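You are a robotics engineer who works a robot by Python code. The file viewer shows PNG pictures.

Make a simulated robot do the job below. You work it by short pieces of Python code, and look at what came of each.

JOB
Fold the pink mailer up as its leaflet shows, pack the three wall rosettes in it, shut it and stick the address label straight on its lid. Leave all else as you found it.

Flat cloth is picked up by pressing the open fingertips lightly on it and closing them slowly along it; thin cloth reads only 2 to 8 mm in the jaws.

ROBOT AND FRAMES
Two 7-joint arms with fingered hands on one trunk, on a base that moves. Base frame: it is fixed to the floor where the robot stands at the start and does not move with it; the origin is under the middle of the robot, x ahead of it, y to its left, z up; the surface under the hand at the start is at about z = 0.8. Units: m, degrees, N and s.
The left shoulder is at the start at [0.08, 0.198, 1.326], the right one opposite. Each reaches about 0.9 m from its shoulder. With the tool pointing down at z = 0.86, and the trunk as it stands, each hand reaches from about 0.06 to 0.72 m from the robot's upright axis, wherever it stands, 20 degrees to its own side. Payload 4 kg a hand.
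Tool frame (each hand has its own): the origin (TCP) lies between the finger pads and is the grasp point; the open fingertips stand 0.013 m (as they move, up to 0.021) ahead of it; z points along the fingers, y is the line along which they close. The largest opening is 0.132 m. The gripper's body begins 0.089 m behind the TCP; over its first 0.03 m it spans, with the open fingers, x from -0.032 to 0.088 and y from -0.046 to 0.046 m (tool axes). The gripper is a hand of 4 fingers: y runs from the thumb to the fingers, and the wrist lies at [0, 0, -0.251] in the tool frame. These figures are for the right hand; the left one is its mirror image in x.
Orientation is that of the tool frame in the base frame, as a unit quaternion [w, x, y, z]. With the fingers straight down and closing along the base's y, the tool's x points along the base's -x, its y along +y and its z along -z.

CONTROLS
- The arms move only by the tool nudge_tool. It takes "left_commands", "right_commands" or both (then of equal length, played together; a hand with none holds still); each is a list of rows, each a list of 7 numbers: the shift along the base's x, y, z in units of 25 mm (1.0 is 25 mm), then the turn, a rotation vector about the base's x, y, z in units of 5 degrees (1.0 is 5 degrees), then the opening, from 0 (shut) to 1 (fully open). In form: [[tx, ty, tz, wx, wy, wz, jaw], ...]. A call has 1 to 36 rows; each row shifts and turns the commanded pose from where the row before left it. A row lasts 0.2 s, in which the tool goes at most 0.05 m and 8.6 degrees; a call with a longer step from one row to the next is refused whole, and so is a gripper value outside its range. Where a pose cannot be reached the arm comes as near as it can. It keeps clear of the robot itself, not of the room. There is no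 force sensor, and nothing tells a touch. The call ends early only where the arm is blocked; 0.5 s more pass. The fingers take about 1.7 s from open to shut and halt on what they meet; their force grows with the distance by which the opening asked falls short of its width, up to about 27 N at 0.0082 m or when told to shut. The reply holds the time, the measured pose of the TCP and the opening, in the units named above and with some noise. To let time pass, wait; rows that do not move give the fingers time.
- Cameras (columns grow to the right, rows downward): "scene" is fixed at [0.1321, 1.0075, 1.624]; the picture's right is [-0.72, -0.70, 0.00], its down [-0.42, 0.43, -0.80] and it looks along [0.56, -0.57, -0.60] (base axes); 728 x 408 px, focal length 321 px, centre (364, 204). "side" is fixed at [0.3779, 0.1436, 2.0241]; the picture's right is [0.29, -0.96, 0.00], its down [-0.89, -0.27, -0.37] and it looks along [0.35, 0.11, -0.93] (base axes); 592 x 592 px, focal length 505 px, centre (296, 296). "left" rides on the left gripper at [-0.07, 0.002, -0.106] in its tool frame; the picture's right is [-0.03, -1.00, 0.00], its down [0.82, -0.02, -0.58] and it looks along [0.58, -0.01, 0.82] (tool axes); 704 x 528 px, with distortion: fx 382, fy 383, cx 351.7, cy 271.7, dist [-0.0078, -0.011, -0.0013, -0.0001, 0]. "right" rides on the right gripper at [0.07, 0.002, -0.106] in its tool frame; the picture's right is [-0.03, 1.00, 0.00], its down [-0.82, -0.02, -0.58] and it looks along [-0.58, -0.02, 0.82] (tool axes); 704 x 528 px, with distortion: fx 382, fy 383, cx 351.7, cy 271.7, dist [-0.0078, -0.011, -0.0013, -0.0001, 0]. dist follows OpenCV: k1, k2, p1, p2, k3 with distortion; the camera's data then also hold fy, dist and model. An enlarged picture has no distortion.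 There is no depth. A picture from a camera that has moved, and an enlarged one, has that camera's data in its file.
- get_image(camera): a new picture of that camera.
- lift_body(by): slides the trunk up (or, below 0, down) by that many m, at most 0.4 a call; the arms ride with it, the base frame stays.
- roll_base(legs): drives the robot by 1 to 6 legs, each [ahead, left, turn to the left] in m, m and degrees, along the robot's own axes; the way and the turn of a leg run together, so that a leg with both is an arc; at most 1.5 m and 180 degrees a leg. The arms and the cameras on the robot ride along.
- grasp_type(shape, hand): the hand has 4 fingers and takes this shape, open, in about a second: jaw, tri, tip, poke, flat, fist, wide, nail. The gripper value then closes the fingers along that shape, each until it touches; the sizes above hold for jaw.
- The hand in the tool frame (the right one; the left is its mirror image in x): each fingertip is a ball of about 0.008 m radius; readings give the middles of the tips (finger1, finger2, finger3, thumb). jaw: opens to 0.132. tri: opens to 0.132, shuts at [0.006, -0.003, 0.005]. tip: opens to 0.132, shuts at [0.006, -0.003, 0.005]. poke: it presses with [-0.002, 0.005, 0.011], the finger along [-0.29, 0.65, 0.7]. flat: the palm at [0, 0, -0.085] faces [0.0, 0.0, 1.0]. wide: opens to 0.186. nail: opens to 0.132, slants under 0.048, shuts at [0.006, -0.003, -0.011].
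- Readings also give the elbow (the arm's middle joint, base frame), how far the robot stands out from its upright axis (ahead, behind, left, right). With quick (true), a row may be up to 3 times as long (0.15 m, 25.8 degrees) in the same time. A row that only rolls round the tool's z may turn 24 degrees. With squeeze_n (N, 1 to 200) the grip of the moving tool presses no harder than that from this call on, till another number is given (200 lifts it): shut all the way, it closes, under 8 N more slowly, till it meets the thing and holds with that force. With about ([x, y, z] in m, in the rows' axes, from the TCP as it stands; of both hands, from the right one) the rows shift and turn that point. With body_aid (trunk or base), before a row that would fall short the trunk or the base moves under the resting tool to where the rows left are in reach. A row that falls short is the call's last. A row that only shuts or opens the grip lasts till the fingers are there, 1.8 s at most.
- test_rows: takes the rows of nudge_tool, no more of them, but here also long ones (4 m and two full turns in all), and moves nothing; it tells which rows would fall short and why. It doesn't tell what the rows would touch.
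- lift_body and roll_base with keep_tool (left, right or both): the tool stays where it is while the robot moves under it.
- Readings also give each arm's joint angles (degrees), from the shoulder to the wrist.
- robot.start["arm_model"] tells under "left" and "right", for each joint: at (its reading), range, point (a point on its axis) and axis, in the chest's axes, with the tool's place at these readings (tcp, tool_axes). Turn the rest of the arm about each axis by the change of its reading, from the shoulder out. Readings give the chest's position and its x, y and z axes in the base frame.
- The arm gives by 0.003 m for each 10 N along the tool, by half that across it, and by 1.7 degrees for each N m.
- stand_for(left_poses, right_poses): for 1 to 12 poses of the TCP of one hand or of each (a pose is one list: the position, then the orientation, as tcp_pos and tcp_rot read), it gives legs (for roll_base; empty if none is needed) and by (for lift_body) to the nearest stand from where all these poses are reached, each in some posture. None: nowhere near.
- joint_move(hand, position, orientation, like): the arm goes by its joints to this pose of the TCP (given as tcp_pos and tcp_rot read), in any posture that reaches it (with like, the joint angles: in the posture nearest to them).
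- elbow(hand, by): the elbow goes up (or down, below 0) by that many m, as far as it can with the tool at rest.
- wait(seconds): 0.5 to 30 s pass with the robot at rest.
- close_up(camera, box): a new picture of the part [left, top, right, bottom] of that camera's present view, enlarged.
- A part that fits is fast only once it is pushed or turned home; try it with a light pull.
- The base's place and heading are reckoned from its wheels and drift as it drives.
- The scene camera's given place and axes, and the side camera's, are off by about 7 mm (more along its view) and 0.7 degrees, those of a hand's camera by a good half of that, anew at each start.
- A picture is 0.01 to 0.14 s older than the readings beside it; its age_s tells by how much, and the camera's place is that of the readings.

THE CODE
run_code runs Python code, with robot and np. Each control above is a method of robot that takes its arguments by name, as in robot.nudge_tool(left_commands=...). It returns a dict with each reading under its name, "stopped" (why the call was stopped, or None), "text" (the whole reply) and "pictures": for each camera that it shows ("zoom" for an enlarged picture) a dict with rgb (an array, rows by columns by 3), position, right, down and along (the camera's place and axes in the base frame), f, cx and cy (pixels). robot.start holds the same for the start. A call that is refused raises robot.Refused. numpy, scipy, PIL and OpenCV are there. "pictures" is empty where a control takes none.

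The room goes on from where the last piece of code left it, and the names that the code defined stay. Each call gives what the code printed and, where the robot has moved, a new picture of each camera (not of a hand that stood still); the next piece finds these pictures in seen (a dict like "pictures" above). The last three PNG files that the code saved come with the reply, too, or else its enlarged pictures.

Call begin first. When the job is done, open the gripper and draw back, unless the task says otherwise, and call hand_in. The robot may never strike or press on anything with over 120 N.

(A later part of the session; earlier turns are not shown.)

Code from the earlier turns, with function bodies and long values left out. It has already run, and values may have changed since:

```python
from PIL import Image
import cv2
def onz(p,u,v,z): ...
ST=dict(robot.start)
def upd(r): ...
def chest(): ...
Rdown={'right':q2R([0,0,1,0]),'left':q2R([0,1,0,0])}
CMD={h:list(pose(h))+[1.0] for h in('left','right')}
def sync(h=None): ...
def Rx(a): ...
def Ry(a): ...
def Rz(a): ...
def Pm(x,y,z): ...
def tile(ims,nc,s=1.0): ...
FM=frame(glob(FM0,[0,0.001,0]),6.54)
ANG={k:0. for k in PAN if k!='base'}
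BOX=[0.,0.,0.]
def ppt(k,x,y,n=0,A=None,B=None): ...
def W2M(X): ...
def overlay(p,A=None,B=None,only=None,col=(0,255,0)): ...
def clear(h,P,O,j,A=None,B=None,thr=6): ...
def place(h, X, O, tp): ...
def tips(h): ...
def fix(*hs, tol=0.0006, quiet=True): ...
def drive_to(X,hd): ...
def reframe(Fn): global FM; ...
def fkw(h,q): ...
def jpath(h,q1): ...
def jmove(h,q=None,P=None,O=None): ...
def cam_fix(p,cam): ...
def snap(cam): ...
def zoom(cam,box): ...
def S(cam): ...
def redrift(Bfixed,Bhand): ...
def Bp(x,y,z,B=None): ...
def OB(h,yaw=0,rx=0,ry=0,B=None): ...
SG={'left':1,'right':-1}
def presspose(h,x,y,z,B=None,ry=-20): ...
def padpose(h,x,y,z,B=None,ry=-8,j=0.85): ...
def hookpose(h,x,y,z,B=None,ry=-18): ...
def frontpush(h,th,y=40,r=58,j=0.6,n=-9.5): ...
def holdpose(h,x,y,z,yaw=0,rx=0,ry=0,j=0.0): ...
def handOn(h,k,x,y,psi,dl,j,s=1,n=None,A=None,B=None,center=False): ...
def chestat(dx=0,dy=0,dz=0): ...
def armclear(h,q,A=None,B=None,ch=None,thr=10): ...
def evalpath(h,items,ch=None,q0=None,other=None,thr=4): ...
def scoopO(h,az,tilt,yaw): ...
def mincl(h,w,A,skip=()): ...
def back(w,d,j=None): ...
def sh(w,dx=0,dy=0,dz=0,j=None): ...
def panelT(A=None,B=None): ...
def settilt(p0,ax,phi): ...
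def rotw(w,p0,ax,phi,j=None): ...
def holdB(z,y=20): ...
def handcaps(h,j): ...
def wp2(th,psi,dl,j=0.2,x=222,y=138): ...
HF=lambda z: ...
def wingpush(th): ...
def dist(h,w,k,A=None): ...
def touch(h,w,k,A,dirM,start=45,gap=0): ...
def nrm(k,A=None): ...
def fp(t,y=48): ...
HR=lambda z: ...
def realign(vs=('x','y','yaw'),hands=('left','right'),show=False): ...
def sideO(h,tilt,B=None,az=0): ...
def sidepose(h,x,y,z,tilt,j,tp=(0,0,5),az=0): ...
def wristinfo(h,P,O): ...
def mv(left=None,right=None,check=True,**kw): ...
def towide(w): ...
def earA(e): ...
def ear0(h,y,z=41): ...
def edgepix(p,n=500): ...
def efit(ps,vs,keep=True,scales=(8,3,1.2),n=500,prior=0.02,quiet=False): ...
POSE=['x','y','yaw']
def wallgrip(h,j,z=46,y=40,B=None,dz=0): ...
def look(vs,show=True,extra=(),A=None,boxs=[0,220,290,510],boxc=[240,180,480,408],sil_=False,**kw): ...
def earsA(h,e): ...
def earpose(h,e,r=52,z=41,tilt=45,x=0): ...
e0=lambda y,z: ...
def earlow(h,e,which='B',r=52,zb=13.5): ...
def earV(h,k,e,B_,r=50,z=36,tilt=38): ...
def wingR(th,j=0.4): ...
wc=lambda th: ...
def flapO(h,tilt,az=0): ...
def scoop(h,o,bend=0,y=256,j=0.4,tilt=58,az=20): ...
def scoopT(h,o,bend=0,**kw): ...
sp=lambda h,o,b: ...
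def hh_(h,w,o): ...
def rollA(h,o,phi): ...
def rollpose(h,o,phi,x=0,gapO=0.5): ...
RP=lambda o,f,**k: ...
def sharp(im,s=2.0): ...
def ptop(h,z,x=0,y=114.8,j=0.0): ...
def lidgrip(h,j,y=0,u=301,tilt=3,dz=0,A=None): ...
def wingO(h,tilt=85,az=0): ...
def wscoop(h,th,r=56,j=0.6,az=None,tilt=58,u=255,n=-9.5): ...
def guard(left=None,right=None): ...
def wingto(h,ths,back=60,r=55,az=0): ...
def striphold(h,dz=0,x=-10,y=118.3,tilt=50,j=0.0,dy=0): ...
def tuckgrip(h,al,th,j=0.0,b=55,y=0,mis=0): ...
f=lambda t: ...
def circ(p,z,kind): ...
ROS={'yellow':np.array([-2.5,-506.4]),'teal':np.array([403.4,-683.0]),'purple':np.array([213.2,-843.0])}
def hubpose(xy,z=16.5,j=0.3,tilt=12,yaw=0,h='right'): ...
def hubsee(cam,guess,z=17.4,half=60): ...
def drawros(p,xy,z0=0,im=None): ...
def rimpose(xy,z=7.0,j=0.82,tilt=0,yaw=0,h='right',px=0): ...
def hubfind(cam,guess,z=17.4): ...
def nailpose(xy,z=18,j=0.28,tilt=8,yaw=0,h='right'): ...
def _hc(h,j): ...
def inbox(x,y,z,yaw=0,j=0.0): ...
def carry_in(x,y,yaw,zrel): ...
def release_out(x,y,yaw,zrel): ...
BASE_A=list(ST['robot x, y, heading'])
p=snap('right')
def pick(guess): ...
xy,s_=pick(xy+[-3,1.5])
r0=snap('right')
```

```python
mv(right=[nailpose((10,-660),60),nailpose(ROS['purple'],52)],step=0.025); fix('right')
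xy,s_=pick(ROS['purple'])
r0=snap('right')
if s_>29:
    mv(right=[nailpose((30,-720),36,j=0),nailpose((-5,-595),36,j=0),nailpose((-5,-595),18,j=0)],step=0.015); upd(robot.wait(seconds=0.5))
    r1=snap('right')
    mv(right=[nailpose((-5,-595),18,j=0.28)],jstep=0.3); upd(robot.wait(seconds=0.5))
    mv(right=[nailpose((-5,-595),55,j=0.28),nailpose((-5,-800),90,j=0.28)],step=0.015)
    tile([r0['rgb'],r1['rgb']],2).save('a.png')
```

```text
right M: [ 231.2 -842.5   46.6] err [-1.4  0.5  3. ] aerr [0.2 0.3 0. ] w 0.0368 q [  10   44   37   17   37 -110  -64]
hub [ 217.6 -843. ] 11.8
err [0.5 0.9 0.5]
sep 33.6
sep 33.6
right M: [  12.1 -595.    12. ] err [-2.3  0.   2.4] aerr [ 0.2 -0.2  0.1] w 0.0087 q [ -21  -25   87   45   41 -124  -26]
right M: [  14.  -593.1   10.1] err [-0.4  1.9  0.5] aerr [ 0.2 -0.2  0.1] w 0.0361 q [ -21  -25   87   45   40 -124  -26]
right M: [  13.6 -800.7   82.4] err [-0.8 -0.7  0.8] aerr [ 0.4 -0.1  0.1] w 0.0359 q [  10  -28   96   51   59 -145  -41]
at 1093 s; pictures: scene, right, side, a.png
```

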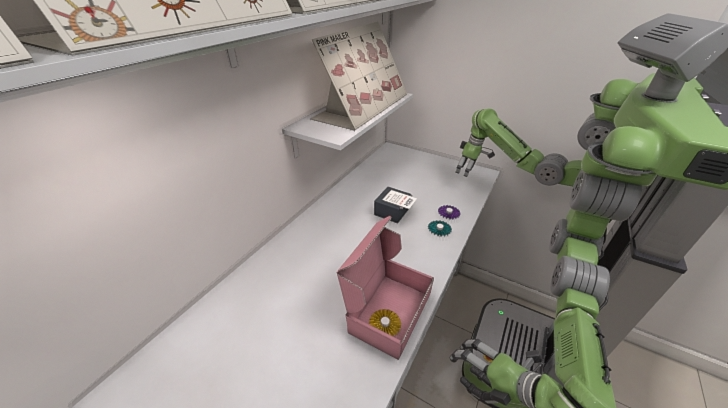

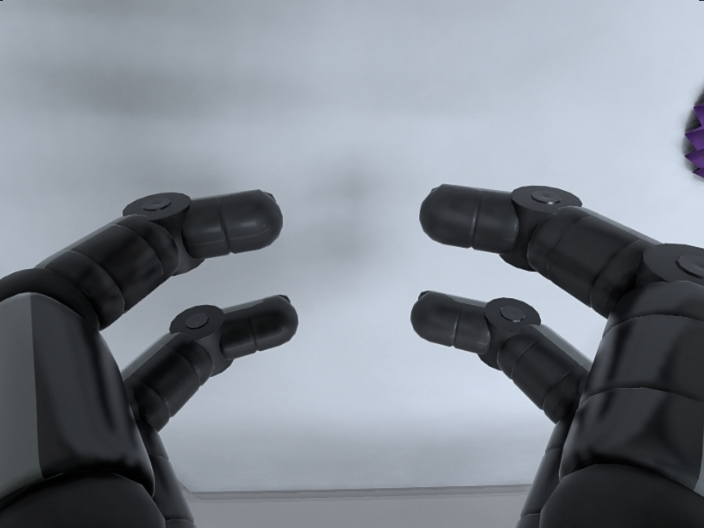

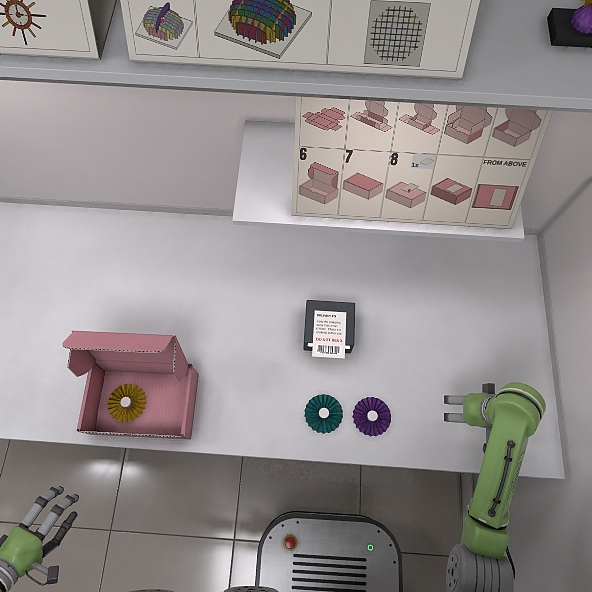

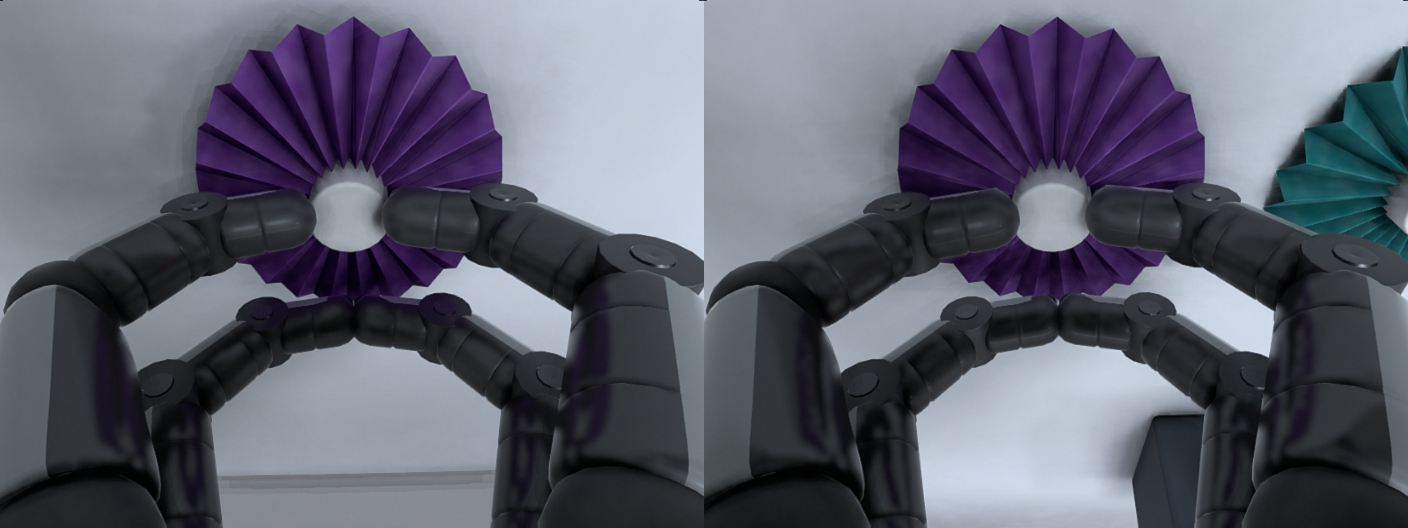

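```python
upd(robot.lift_body(by=0.06)); upd(robot.wait(seconds=1)); sync()
x,y,hd=ST['robot x, y, heading']; d=Rz(hd).T@np.array([BASE_A[0]-x,BASE_A[1]-y,0]); print(d)
r=upd(robot.roll_base(legs=[[float(d[0]),0,0],[0.0,float(d[1]),0]])); print(r['stopped'],r['robot x, y, heading'])
upd(robot.wait(seconds=2)); sync(); print(W2M(chest()[0]),W2M(CMD['right'][0]),W2M(CMD['left'][0]))
zt=zoom('side',[289,379,359,449]); zp=zoom('side',[337,381,407,451])
hs=lambda p:circ(p,5,0)
print(hs(zt),hs(zp))
mv(right=[nailpose((-5,-480),52)],step=0.025); fix('right')
print(hubfind('right',(-5,-480))[:2])
```

```text
[-0.0457  0.4954  0.    ]
None [-0.0454, 0.4331, 13.1]
[-524.6023  -42.7999  448.8   ] [ -37.9881 -298.6313  143.    ] [-288.8721  550.448   160.5   ]
(-8.9, -481.0, 93.0) (-8.0, -595.0, 93.0)
right M: [  14.1 -480.2   44. ] err [-0.2 -0.2  0.4] aerr [-0.1  0.   0.1] w 0.0359 q [  30    6   58   44   48 -126  -74]
(array([  -5.4796, -481.1111]), np.float64(11.686548007030638))
at 1105 s; pictures: scene, right, left, side, 1451_zoom.png, 1452_zoom.png, 1458_zoom.png
```

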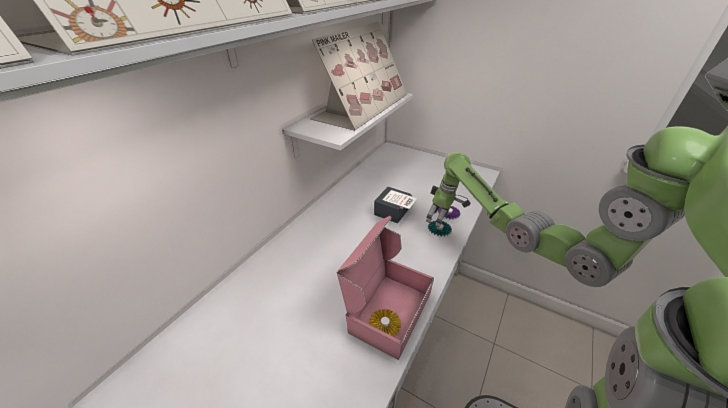

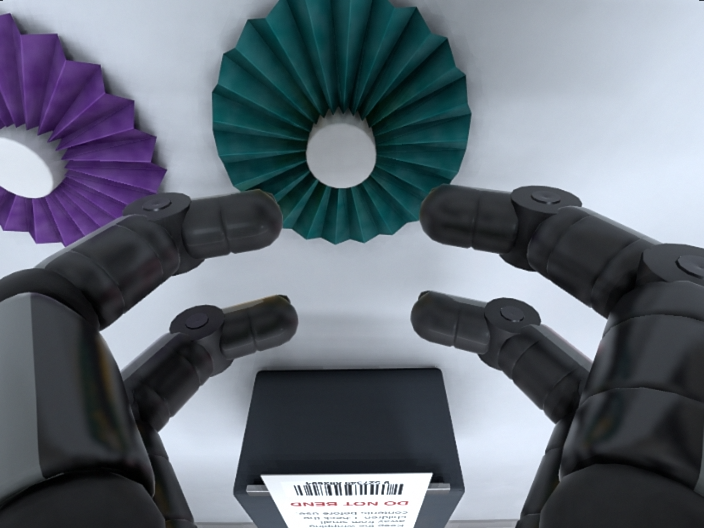

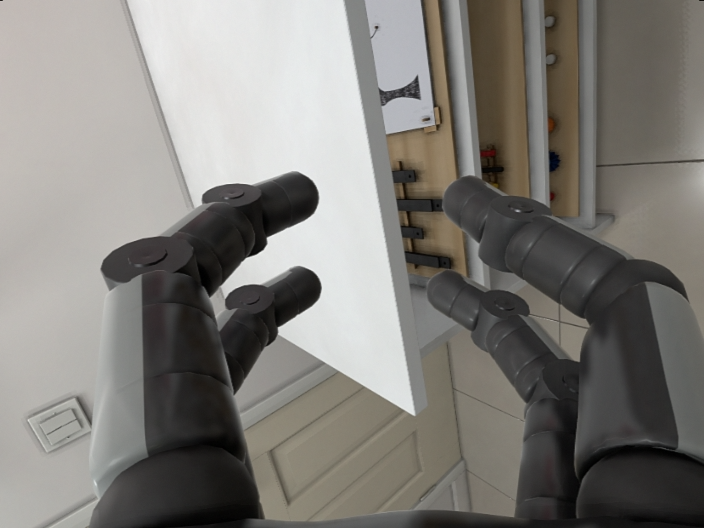

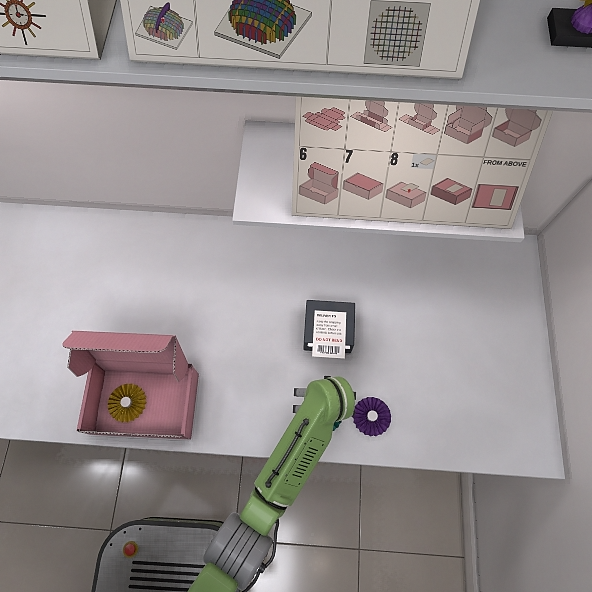

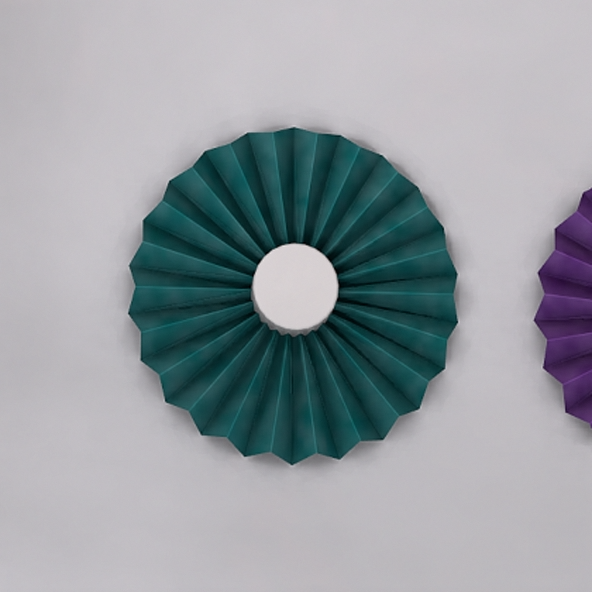

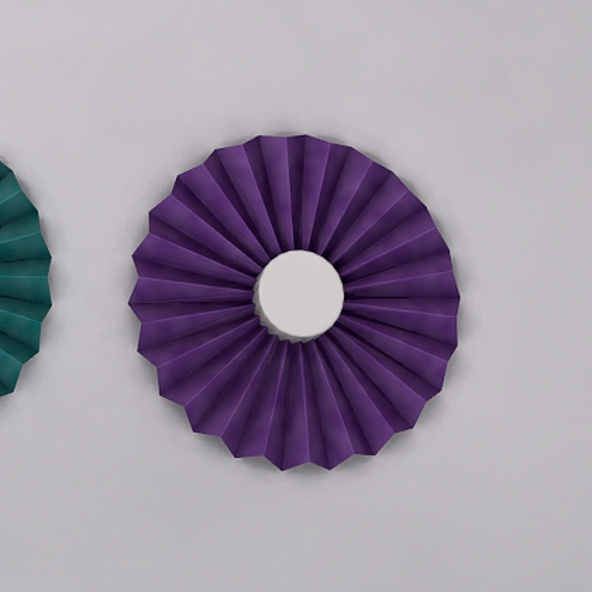

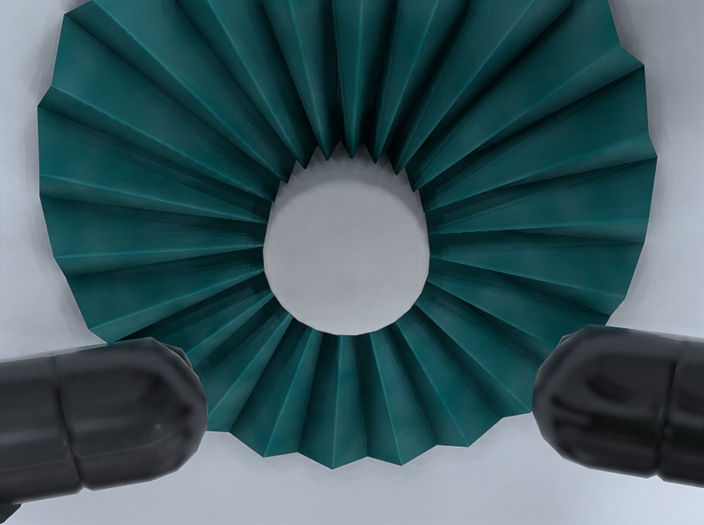

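```python
def toB(X): return (Rz(-BOX[2])@(np.array([X[0],X[1],0])-[BOX[0],BOX[1],0]))[:2]
zy=zoom('side',[102,378,152,428]); im=np.asarray(zy['rgb']).astype(np.uint8); hsv=cv2.cvtColor(im,cv2.COLOR_RGB2HSV)
m=((hsv[...,1]<35)&(hsv[...,2]>150)).astype(np.uint8); n,lab,st,ce=cv2.connectedComponentsWithStats(m); k=1+st[1:,4].argmax()
Y=toB(W2M(onz(zy,*ce[k],0.820))); print('yellow in box',Y)
xy,s_=pick((-5.5,-481))
assert s_>29
ws=carry_in(-3,-46,35,19)
mv(right=[nailpose(xy+[-20,20],90,j=0)]+ws[:4],step=0.016,astep=5)
fix('right')
Image.fromarray(overlay(snap('right'))).save('a.png')
```

```text
yellow in box [-1.8663 41.6343]
hub [  -5.4 -481.1] 11.7
err [-1.2 -0.8 -0.9]
sep 35.5
sep 33.3
0 [12, -26, 89, 55, 57, -142, -46] ok {}  
1 [-11, -28, 93, 52, 52, -140, -26] ok {}  
2 [-26, -16, 89, 42, 48, -137, -14] ok {}  
3 [-24, -8, 82, 38, 45, -133, -18] ok {}  
4 [-24, -7, 73, 41, 40, -124, -24] ok {}  
5 [-17, -9, 68, 48, 46, -125, -64] ok {'sR': ('prox+-', 5.3), 'iR': ('prox+-', 5.3)}  
right M: [ -8.2 -55.2 101.3] err [-1.4 -1.4 -0.3] aerr [ 0.   0.3 -0.1] w 0.0087 q [ -24   -8   83   40   48 -136  -16]
at 1121 s; pictures: scene, right, side, a.png
```

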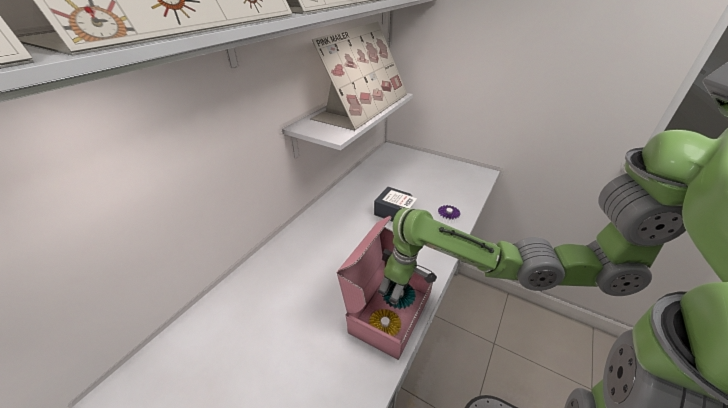

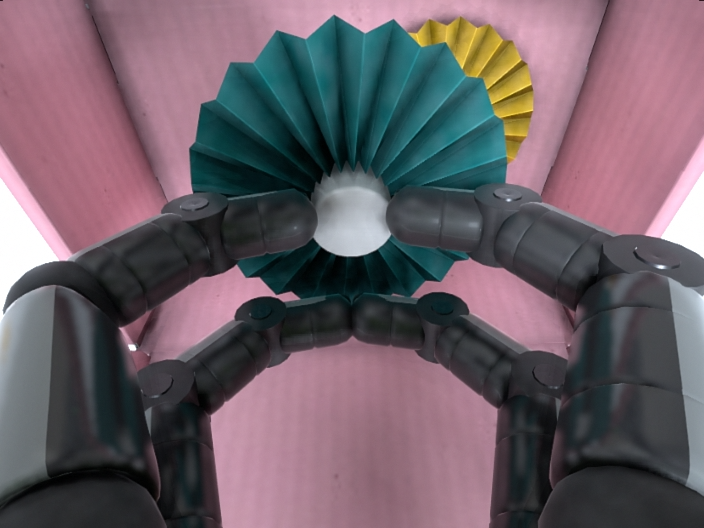

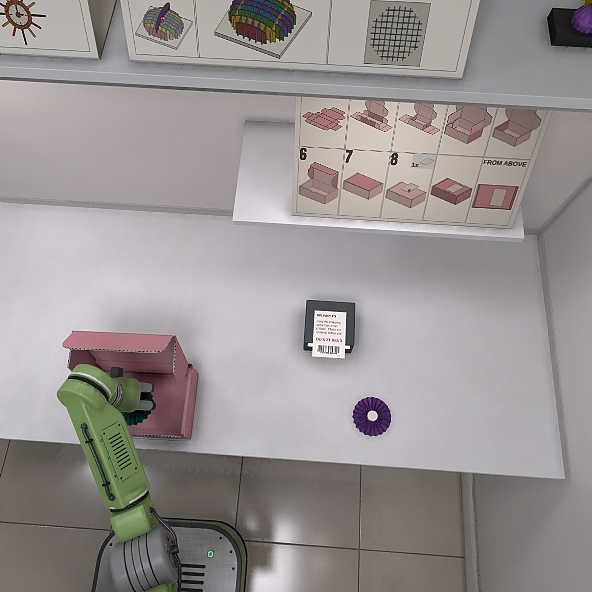

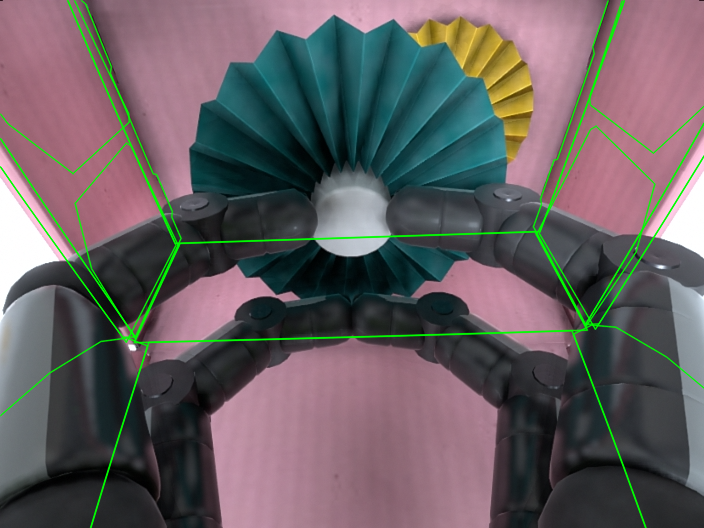

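```python
for (x,y,yaw) in [(-5,-52,45),(-7,-52,50)]:
    print(x,y,yaw,[clear('right',*inbox(x,y,z,yaw,0.22),thr=10) for z in (19,45,60)])
x,y,yaw=-6,-52,48
mv(right=[inbox(-10,-10,62,10),inbox(x,y+2,42,yaw)],step=0.012,astep=5); fix('right')
mv(right=[inbox(x,y,30,yaw)],step=0.008,quiet=True)
release_out(x,y,yaw,19.5)
r1=snap('right')
mv(right=[inbox(-50,-110,122,0,0.28),inbox(-45,-300,122,0,0.28),nailpose((-5,-595),52)],step=0.03); fix('right')
ps=look(list(POSE),prior=0.4,boxc=[240,160,480,388],show=False)
tile([r1['rgb'],overlay(ps[0])],2).save('a.png')
```

```text
-5 -52 45 [{'base': ('tip++', 8.2), 'B': ('prox--', 9.8), 'eBR': ('prox+-', 6.0), 'oR': ('prox+-', 9.3), 'sR': ('prox+-', 9.7), 'iR': ('prox+-', 2.8)}, {'eBR': ('prox+-', 8.2), 'oR': ('prox+-', 9.7), 'sR': ('prox+-', 3.4), 'iR': ('prox+-', 3.4)}, {'wR': ('prox+-', 8.3)}]
-7 -52 50 [{'base': ('tip++', 8.2), 'eBR': ('prox+-', 9.4), 'iR': ('prox+-', 6.2)}, {'sR': ('prox+-', 6.7), 'iR': ('prox+-', 6.7)}, {'wR': ('prox+-', 9.2)}]
right M: [ -4.2 -89.2  33.8] err [0.3 0.2 0.2] aerr [-0.1  0.1  0.1] w 0.0087 q [ -16   -9   68   51   51 -130  -75]
right M: [-39.3 -54.6 113.6] err [-1.5 -0.2 -0. ] aerr [-0.1 -0.2  0.3] w 0.0299 q [ -26  -17   90   43   50 -139  -13]
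right M: [  13.1 -592.7   39.3] err [-1.3  2.3 -4.3] aerr [-0.1 -0.2 -0. ] w 0.0356 q [  40   26   41   37   47 -122  -87]
{'x': -12.2, 'y': -54.0, 'yaw': 1.0} median px 0.63
at 1138 s; pictures: scene, right, side, a.png
```

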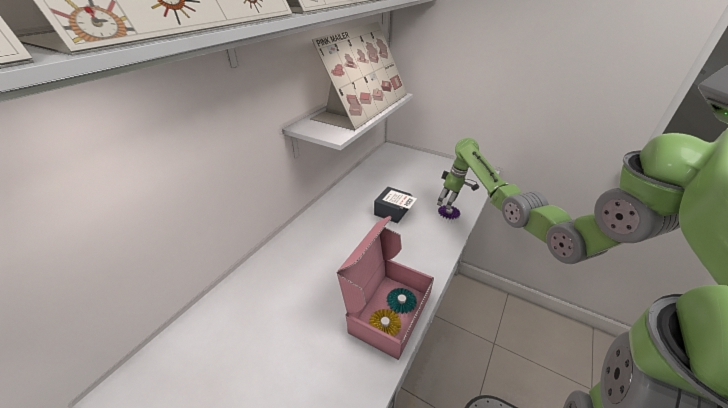

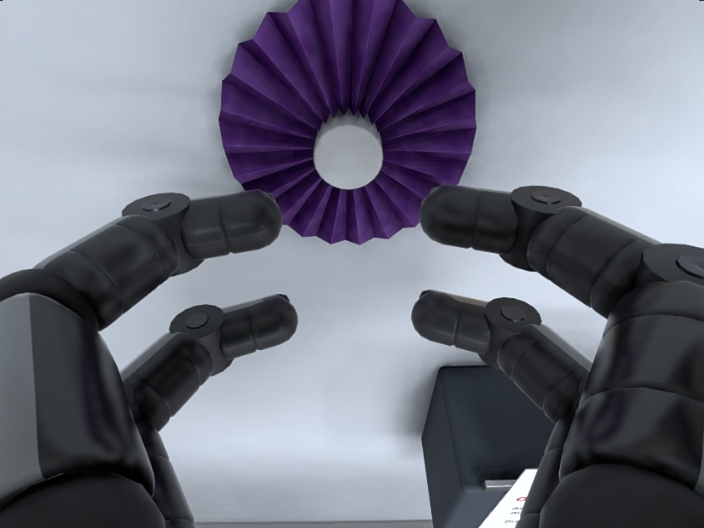

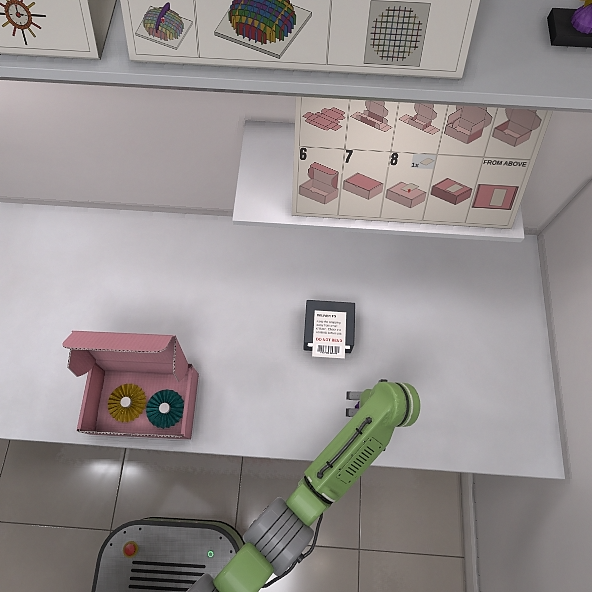

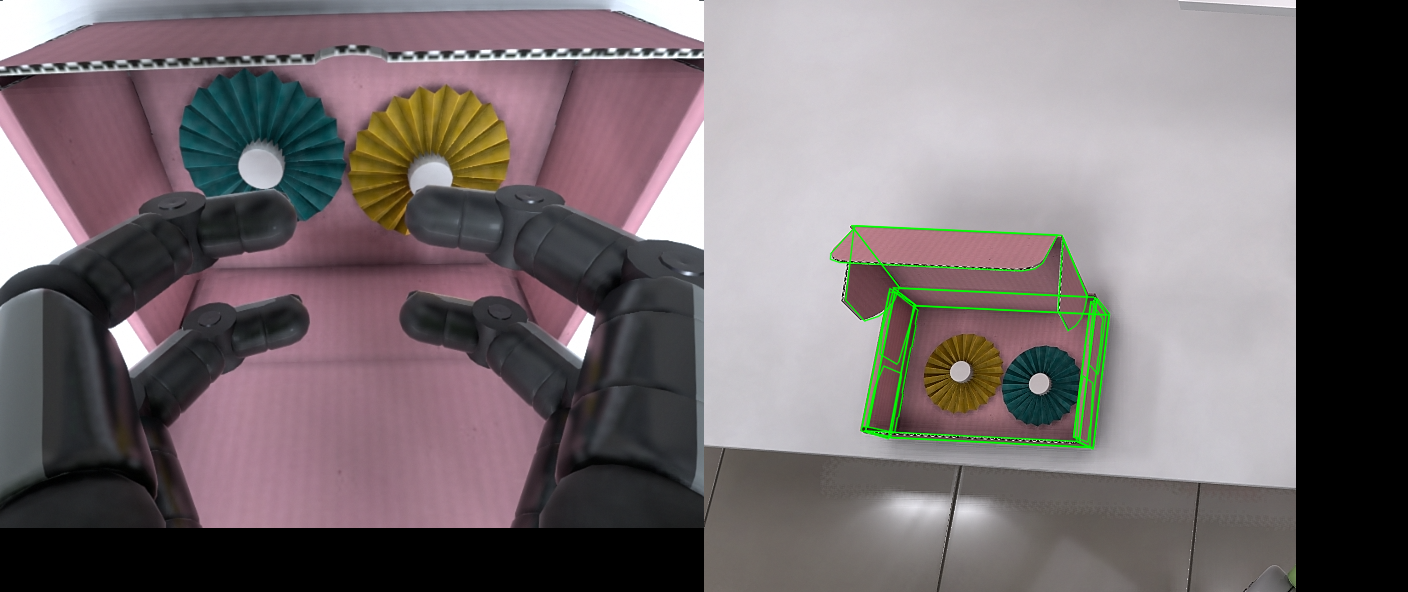

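```python
def hubside(box,z):
    zy=zoom('side',box); im=np.asarray(zy['rgb']).astype(np.uint8); hsv=cv2.cvtColor(im,cv2.COLOR_RGB2HSV)
    m=((hsv[...,1]<35)&(hsv[...,2]>150)).astype(np.uint8); m=cv2.morphologyEx(m,cv2.MORPH_OPEN,np.ones((9,9))); n,lab,st,ce=cv2.connectedComponentsWithStats(m); k=1+st[1:,4].argmax()
    return toB(W2M(onz(zy,*ce[k],0.8+z/1000)))
Tl=hubside([149,393,179,423],20); print(Y,Tl); mid=(Y+Tl)/2+[3,0]
xy,s_=pick((-5,-595))
assert s_>29
ws=carry_in(mid[0],mid[1],0,37)
mv(right=[nailpose(xy+[-20,20],90,j=0)]+ws,step=0.016,astep=5); fix('right')
release_out(mid[0],mid[1],0,37)
r1=snap('right')
mv(right=[inbox(-50,-110,122,0,0.28),inbox(-45,-300,122,0,0.28)],step=0.03)
zs=zoom('side',[60,320,220,480]); sz=zoom('scene',[320,250,460,370])
tile([r1['rgb'],zs['rgb'],sz['rgb']],2).save('a.png')
```

```text
[-1.8663 41.6343] [-11.5093 -51.5548]
hub [  -5.3 -595.6] 11.7
err [ 0.5 -1.   1.7]
err [ 0.3 -1.4 -0.6]
sep 35.2
sep 33.2
0 [11, -26, 90, 54, 59, -144, -44] ok {}  
1 [-11, -27, 93, 52, 53, -141, -25] ok {}  
2 [-26, -16, 89, 41, 49, -138, -13] ok {}  
3 [-25, -7, 82, 38, 46, -134, -17] ok {}  
4 [-24, -7, 76, 40, 43, -129, -21] ok {}  
5 [-23, -6, 73, 41, 41, -126, -24] ok {}  
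right M: [  4.5 -60.7  52.1] err [ 0.9 -2.  -1.5] aerr [ 0.1  0.4 -0.1] w 0.0099 q [ -23   -7   75   41   42 -127  -23]
right M: [-38.4 -54.6 117.4] err [-0.6 -0.1  3.8] aerr [ 0.1  0.  -0.1] w 0.0285 q [ -26  -17   91   42   50 -140  -12]
right M: [ -34.1 -353.7  117.5] err [-1.6  0.8  3.9] aerr [-0.  -0.1  0.1] w 0.0357 q [  18  -21   88   53   63 -148  -47]
at 1168 s; pictures: scene, right, side, a.png
```

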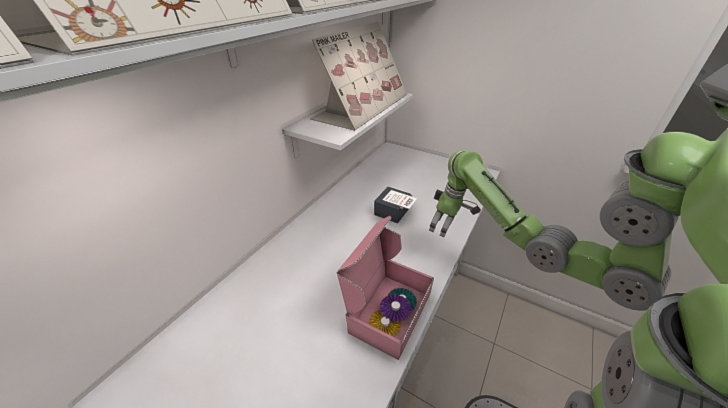

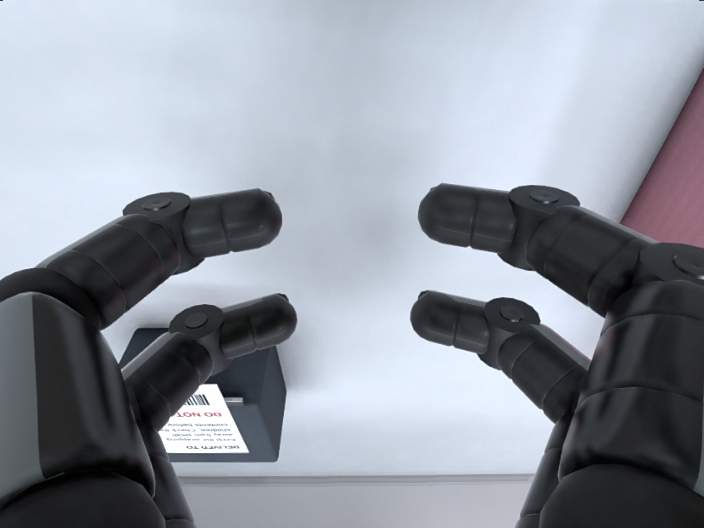

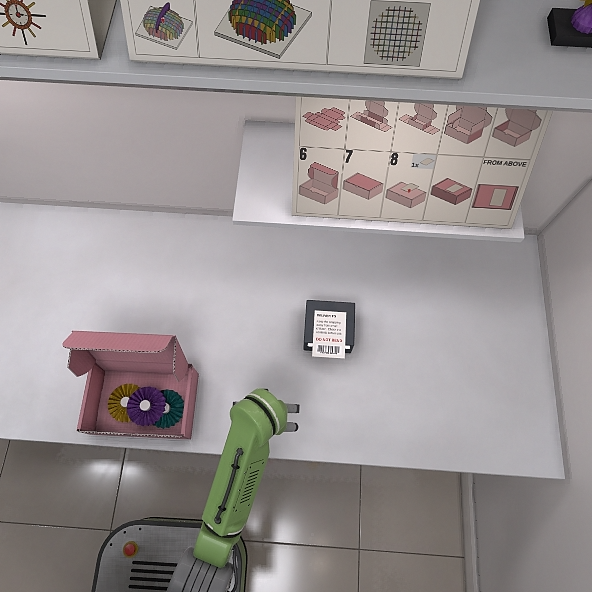

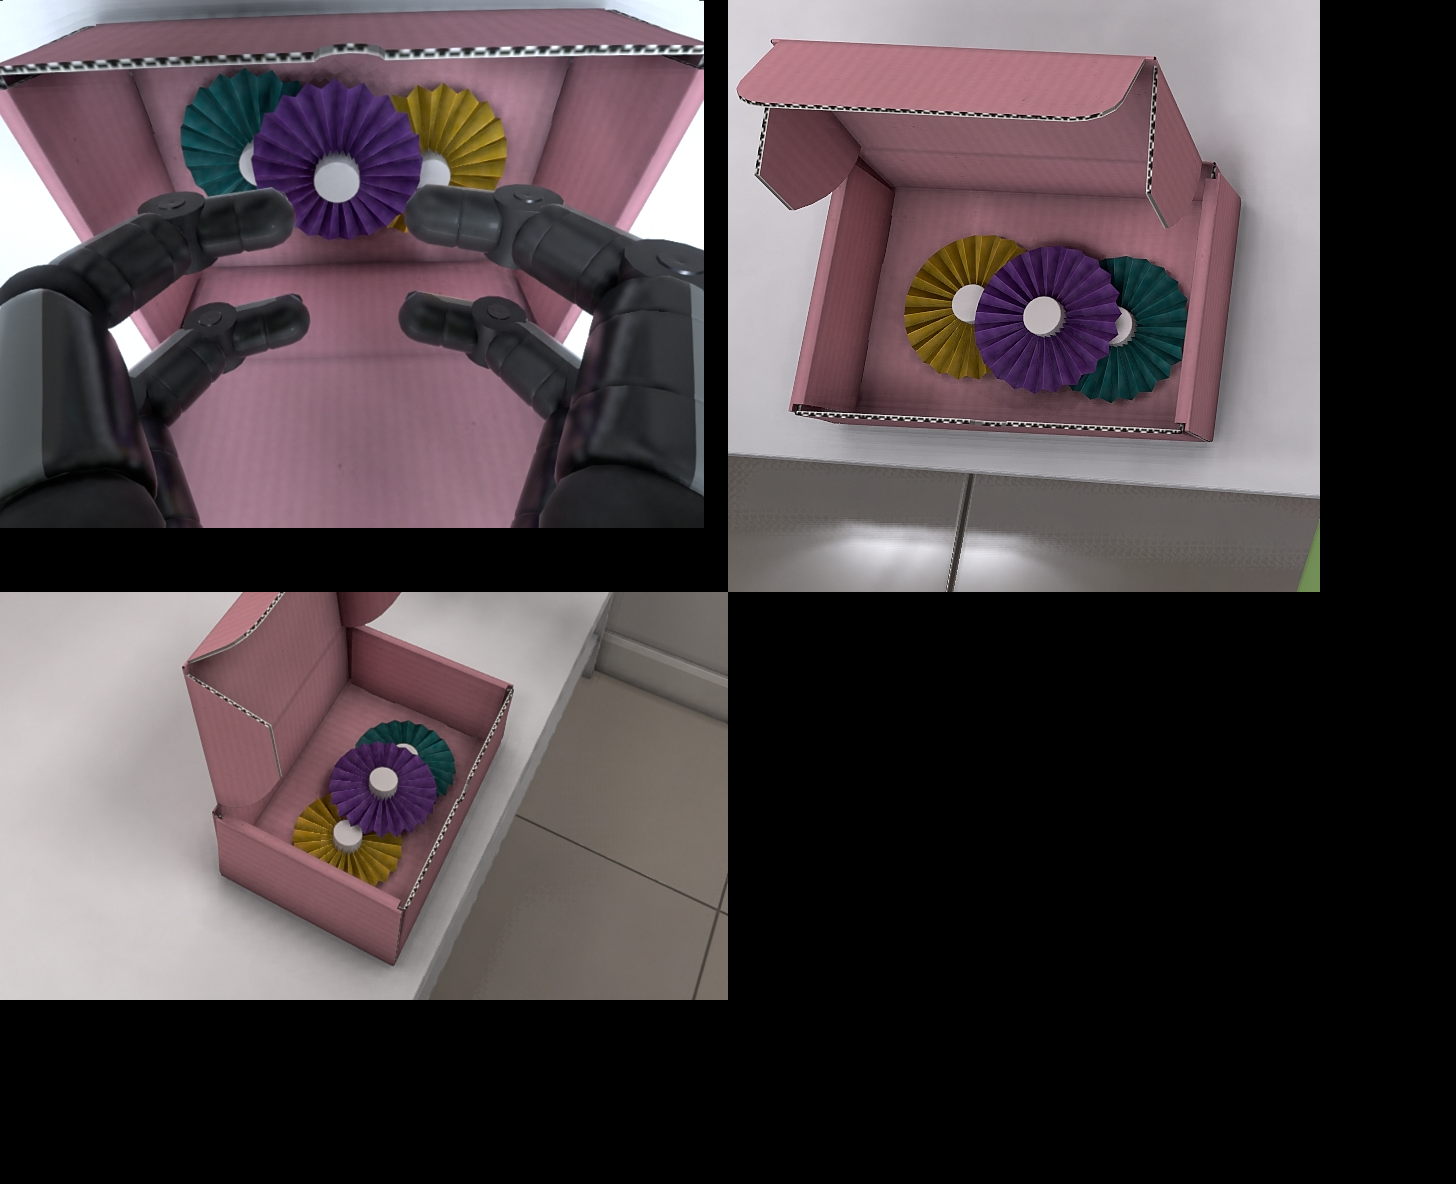

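```python
r=upd(robot.grasp_type(shape='jaw',hand='right')); CMD['right'][2]=1.0
def AA(al,th): return {'lid':al+90-ANG['B'],'tuck':th}
def lidpush(al,th,a,j,tilt=0,y=0,h='right'):
    A=AA(al,th); O=OB(h,-90*SG[h],0,-tilt); s=1 if (FM[1].T@O)[0,1]>0 else -1
    return (place(h,ppt('lid',303.5-a,y,-9.4,A),O,(0,s*(8+66*j),5)),O,j),A
def straddle(al,th,a,b,y=0,gap=0,h='right'):
    A=AA(al,th); P1=ppt('lid',303.5-a,y,-9.4,A); P2=ppt('tuck',303.5+b,y,-9.4-gap,A); d=Rz(-BOX[2])@(P2-P1)
    tilt=np.degrees(np.arctan2(-d[2],-d[0])); j=(np.linalg.norm(d)-16)/132
    return lidpush(al,th,a,j,tilt,y,h)+(round(tilt),round(j,2))
c,Rc=chest(); ch=(c+[0,0,0.09],Rc); HL=striphold('left',dz=-7,j=0.09,y=120)
items=[(('push',al),*lidpush(al,57,a,j)) for al,a,j in [(-10,22,.8),(0,22,.8),(15,25,.8),(30,30,.8),(42,35,.8),(52,35,.8),(52,35,.6)]]
for al,th,b in [(52,57,50),(52,75,50),(52,92,49),(53,110,48),(58,110,46),(62,110,43),(66,109,40),(69,106,36)]:
    s_=straddle(al,th,35,b); items.append(((al,th,s_[2],s_[3]),s_[0],s_[1]))
items+=[(('home',al),*lidpush(al,th,35,0.55,t)) for al,th,t in [(70,101,5),(80,96,0),(91,90,0)]]
evalpath('right',items,ch=ch,other=HL,q0=[-20,20,60,40,55,-140,-100],thr=7)
print(clear('left',*HL,AA(50,57),thr=7),clear('left',*HL,AA(85,90),thr=7))
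```

```text
('push', -10) [-21, 19, 62, 32, 61, -149, -98] ok {'lid': ('mid--', -5.2), 'tuck': ('mid+-', -5.2)}  (123.2, 'prox-+', 'tip-+')
('push', 0) [-22, 12, 70, 33, 64, -152, -95] ok {'lid': ('mid--', -1.1), 'tuck': ('mid+-', -1.1)}  (124.0, 'prox-+', 'tip-+')
('push', 15) [-23, 2, 78, 35, 66, -154, -92] ok {'lid': ('tip+-', -0.1), 'tuck': ('mid--', 5.0)}  (126.3, 'prox-+', 'tip-+')
('push', 30) [-25, -7, 82, 40, 65, -154, -91] ok {'lid': ('tip+-', -0.1)}  (116.3, 'prox++', 'tip--')
('push', 42) [-26, -12, 82, 45, 64, -152, -91] ok {'lid': ('tip+-', -0.1)}  (108.8, 'prox++', 'tip--')
('push', 52) [-26, -17, 82, 49, 62, -151, -92] ok {'lid': ('tip+-', -0.1)}  (105.1, 'mid++', 'tip--')
('push', 52) [-26, -13, 79, 47, 62, -150, -93] ok {'lid': ('tip+-', -0.1), 'tuck': ('tip-+', -2.7)}  (105.1, 'mid++', 'tip--')
(52, 57, -5, np.float64(0.51)) [-24, -7, 80, 37, 67, -154, -91] ok {'lid': ('tip+-', -0.1), 'tuck': ('tip-+', -0.1)}  (105.1, 'mid++', 'tip--')
(52, 75, 6, np.float64(0.48)) [-27, -15, 74, 58, 55, -145, -97] ok {'lid': ('tip+-', -0.1), 'tuck': ('tip-+', -0.1)}  (105.1, 'mid++', 'tip--')
(52, 92, 16, np.float64(0.43)) [-29, -19, 66, 73, 42, -134, -105] ok {'lid': ('tip+-', -0.1), 'tuck': ('tip++', -0.1)}  (105.1, 'mid++', 'tip--')
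(53, 110, 28, np.float64(0.36)) [-33, -24, 56, 87, 26, -118, -112] ok {'lid': ('tip--', -0.1), 'tuck': ('tip++', -0.1)}  (99.6, 'mid-+', 'tip-+')
(58, 110, 31, np.float64(0.35)) [-35, -26, 53, 91, 19, -112, -114] ok {'lid': ('tip+-', -0.1), 'tuck': ('tip++', -0.1)}  (97.4, 'tip-+', 'tip-+')
(62, 110, 33, np.float64(0.34)) [-36, -27, 51, 93, 16, -108, -114] ok {'lid': ('tip+-', -0.1), 'tuck': ('tip++', -0.1)}  (96.1, 'tip-+', 'tip-+')
(66, 109, 34, np.float64(0.33)) [-37, -28, 50, 94, 14, -105, -115] ok {'lid': ('tip+-', -0.1), 'tuck': ('tip++', -0.1)}  (95.4, 'tip-+', 'tip-+')
(69, 106, 33, np.float64(0.32)) [-36, -28, 50, 93, 15, -106, -114] ok {'lid': ('tip+-', -0.1), 'tuck': ('tip-+', -0.1)}  (95.1, 'mid-+', 'tip--')
('home', 70) [-28, -18, 67, 66, 55, -144, -96] ok {'lid': ('tip+-', -0.1)}  (94.7, 'mid-+', 'tip--')
('home', 80) [-27, -16, 68, 60, 59, -146, -95] ok {'lid': ('tip--', -0.1)}  (89.0, 'tip-+', 'tip--')
('home', 91) [-27, -16, 63, 63, 56, -142, -98] ok {'lid': ('tip+-', -0.1)}  (85.9, 'tip-+', 'tip--')
{'eFL': ('tip-+', 0.3), 'eBL': ('tip+-', 7.0), 'oL': ('tip++', -6.5), 'sL': ('tip++', -6.5), 'iL': ('tip++', -0.7), 'wL': ('tip++', 4.8)} {'lid': ('tip++', 3.9), 'eFL': ('tip-+', 0.3), 'eBL': ('tip+-', 7.0), 'oL': ('tip++', -6.5), 'sL': ('tip++', -6.5), 'iL': ('tip++', -0.7), 'wL': ('tip++', 3.6)}
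at 1169 s; pictures: scene, right, side
```

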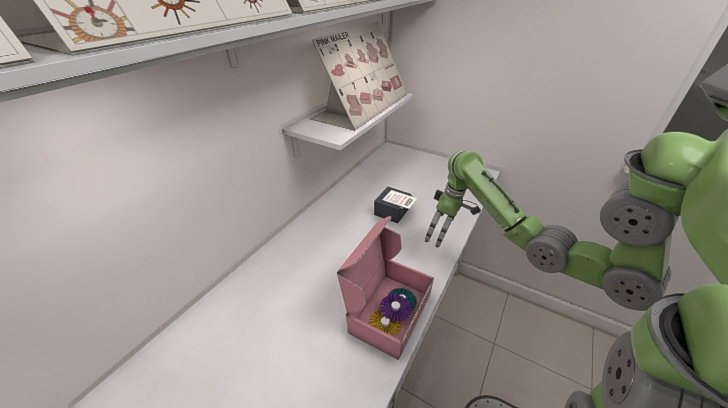

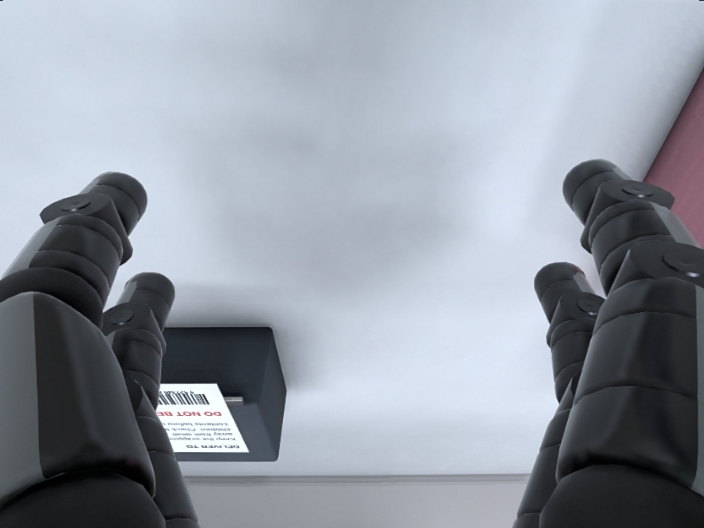

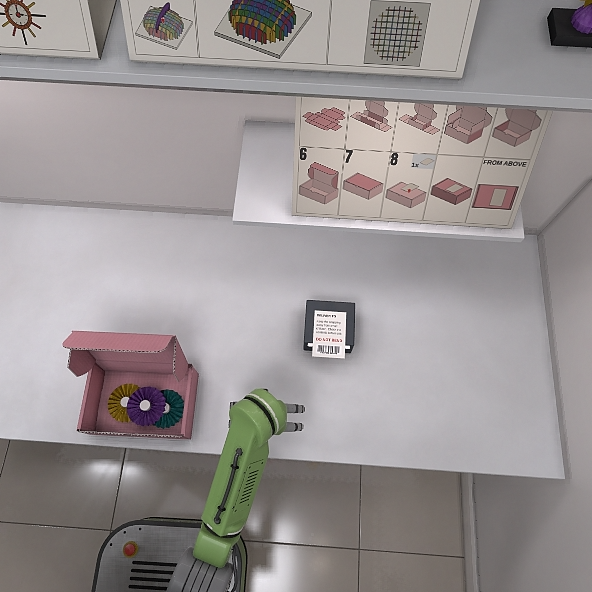

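```python
upd(robot.lift_body(by=0.09)); upd(robot.wait(seconds=1)); sync(); c,Rc=chest(); print(W2M(c))
shL=W2M(c+Rc@np.array([0.077,0.197,0])); wL=tuple(CMD['left'])
LW=[sh(rotw(wL,shL,[0,0,1],-a),0,0,-a*1.0) for a in (20,40,55)]+[striphold('left',dz=50,j=0.09,y=120,dy=70),striphold('left',dz=10,j=0.09,y=120)]
evalpath('left',[(i,w,None) for i,w in enumerate(LW)],thr=20)
mv(left=LW,step=0.025,astep=8,squeeze_n=200)
P0=lidpush(-10,57,22,0.8)[0]
RW=[(Pm(-10,-290,260),FM[1]@Ry(-12)@Rz(45)@Rdown['right'],0.6),(Pm(30,-200,315),FM[1]@Ry(-18)@Rx(12)@Rz(85)@Rdown['right'],0.8),(sh(P0,10,0,118)[0],OB('right',90,0,-12),0.85)]
evalpath('right',[(i,w,None) for i,w in enumerate(RW)],thr=25)
mv(right=RW,step=0.025,astep=8,squeeze_n=200)
fix('left','right')
ps=look(list(POSE)+['lid','tuck'],prior=0.4,boxc=[240,160,480,388],extra=['left','right'])
print((tips('left')-[BOX[0],BOX[1],0]).round(1))
```

```text
[-525.2844  -43.5711  518.5   ]
0 [72, -4, 87, 19, 116, -154, -30] ok {}  
1 [52, -4, 83, 22, 114, -152, -33] ok {}  
2 [37, -5, 80, 24, 112, -150, -36] ok {}  
3 [24, -4, 67, 31, 104, -142, -47] ok {}  
4 [15, -8, 60, 40, 95, -128, -52] ok {'eFL': ('tip--', 13.8), 'eBL': ('tip+-', 12.0), 'oL': ('tip++', 9.9), 'sL': ('tip++', 9.9), 'iL': ('tip++', 11.6)}  
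left M: [-25.5  79.3  90.1] err [-0.9  0.8 -0.5] aerr [0.1 0.  0.5] w 0.012 q [  15  -12   72   31   93 -126  -55]
0 [7, -16, 93, 52, 71, -159, -71] ok {}  
1 [2, -4, 86, 54, 86, -161, -98] ok {}  
2 [-23, 20, 77, 32, 67, -162, -88] ok {}  
right M: [ 50.5 -53.9 325.1] err [ 2.4 -0.7 -0.1] aerr [-0.5  0.4  0.1] w 0.1123 q [ -22   17   80   29   62 -156  -94]
{'x': -8.5, 'y': -53.3, 'yaw': 0.6, 'lid': -10.2, 'tuck': 56.7} median px 1.4
[[-33.2 119.9  96.2]
 [  2.7 120.4  96.4]
 [  2.2 138.4  75. ]
 [-33.7 137.   75.9]]
at 1182 s; pictures: scene, right, left, side, a.png
```

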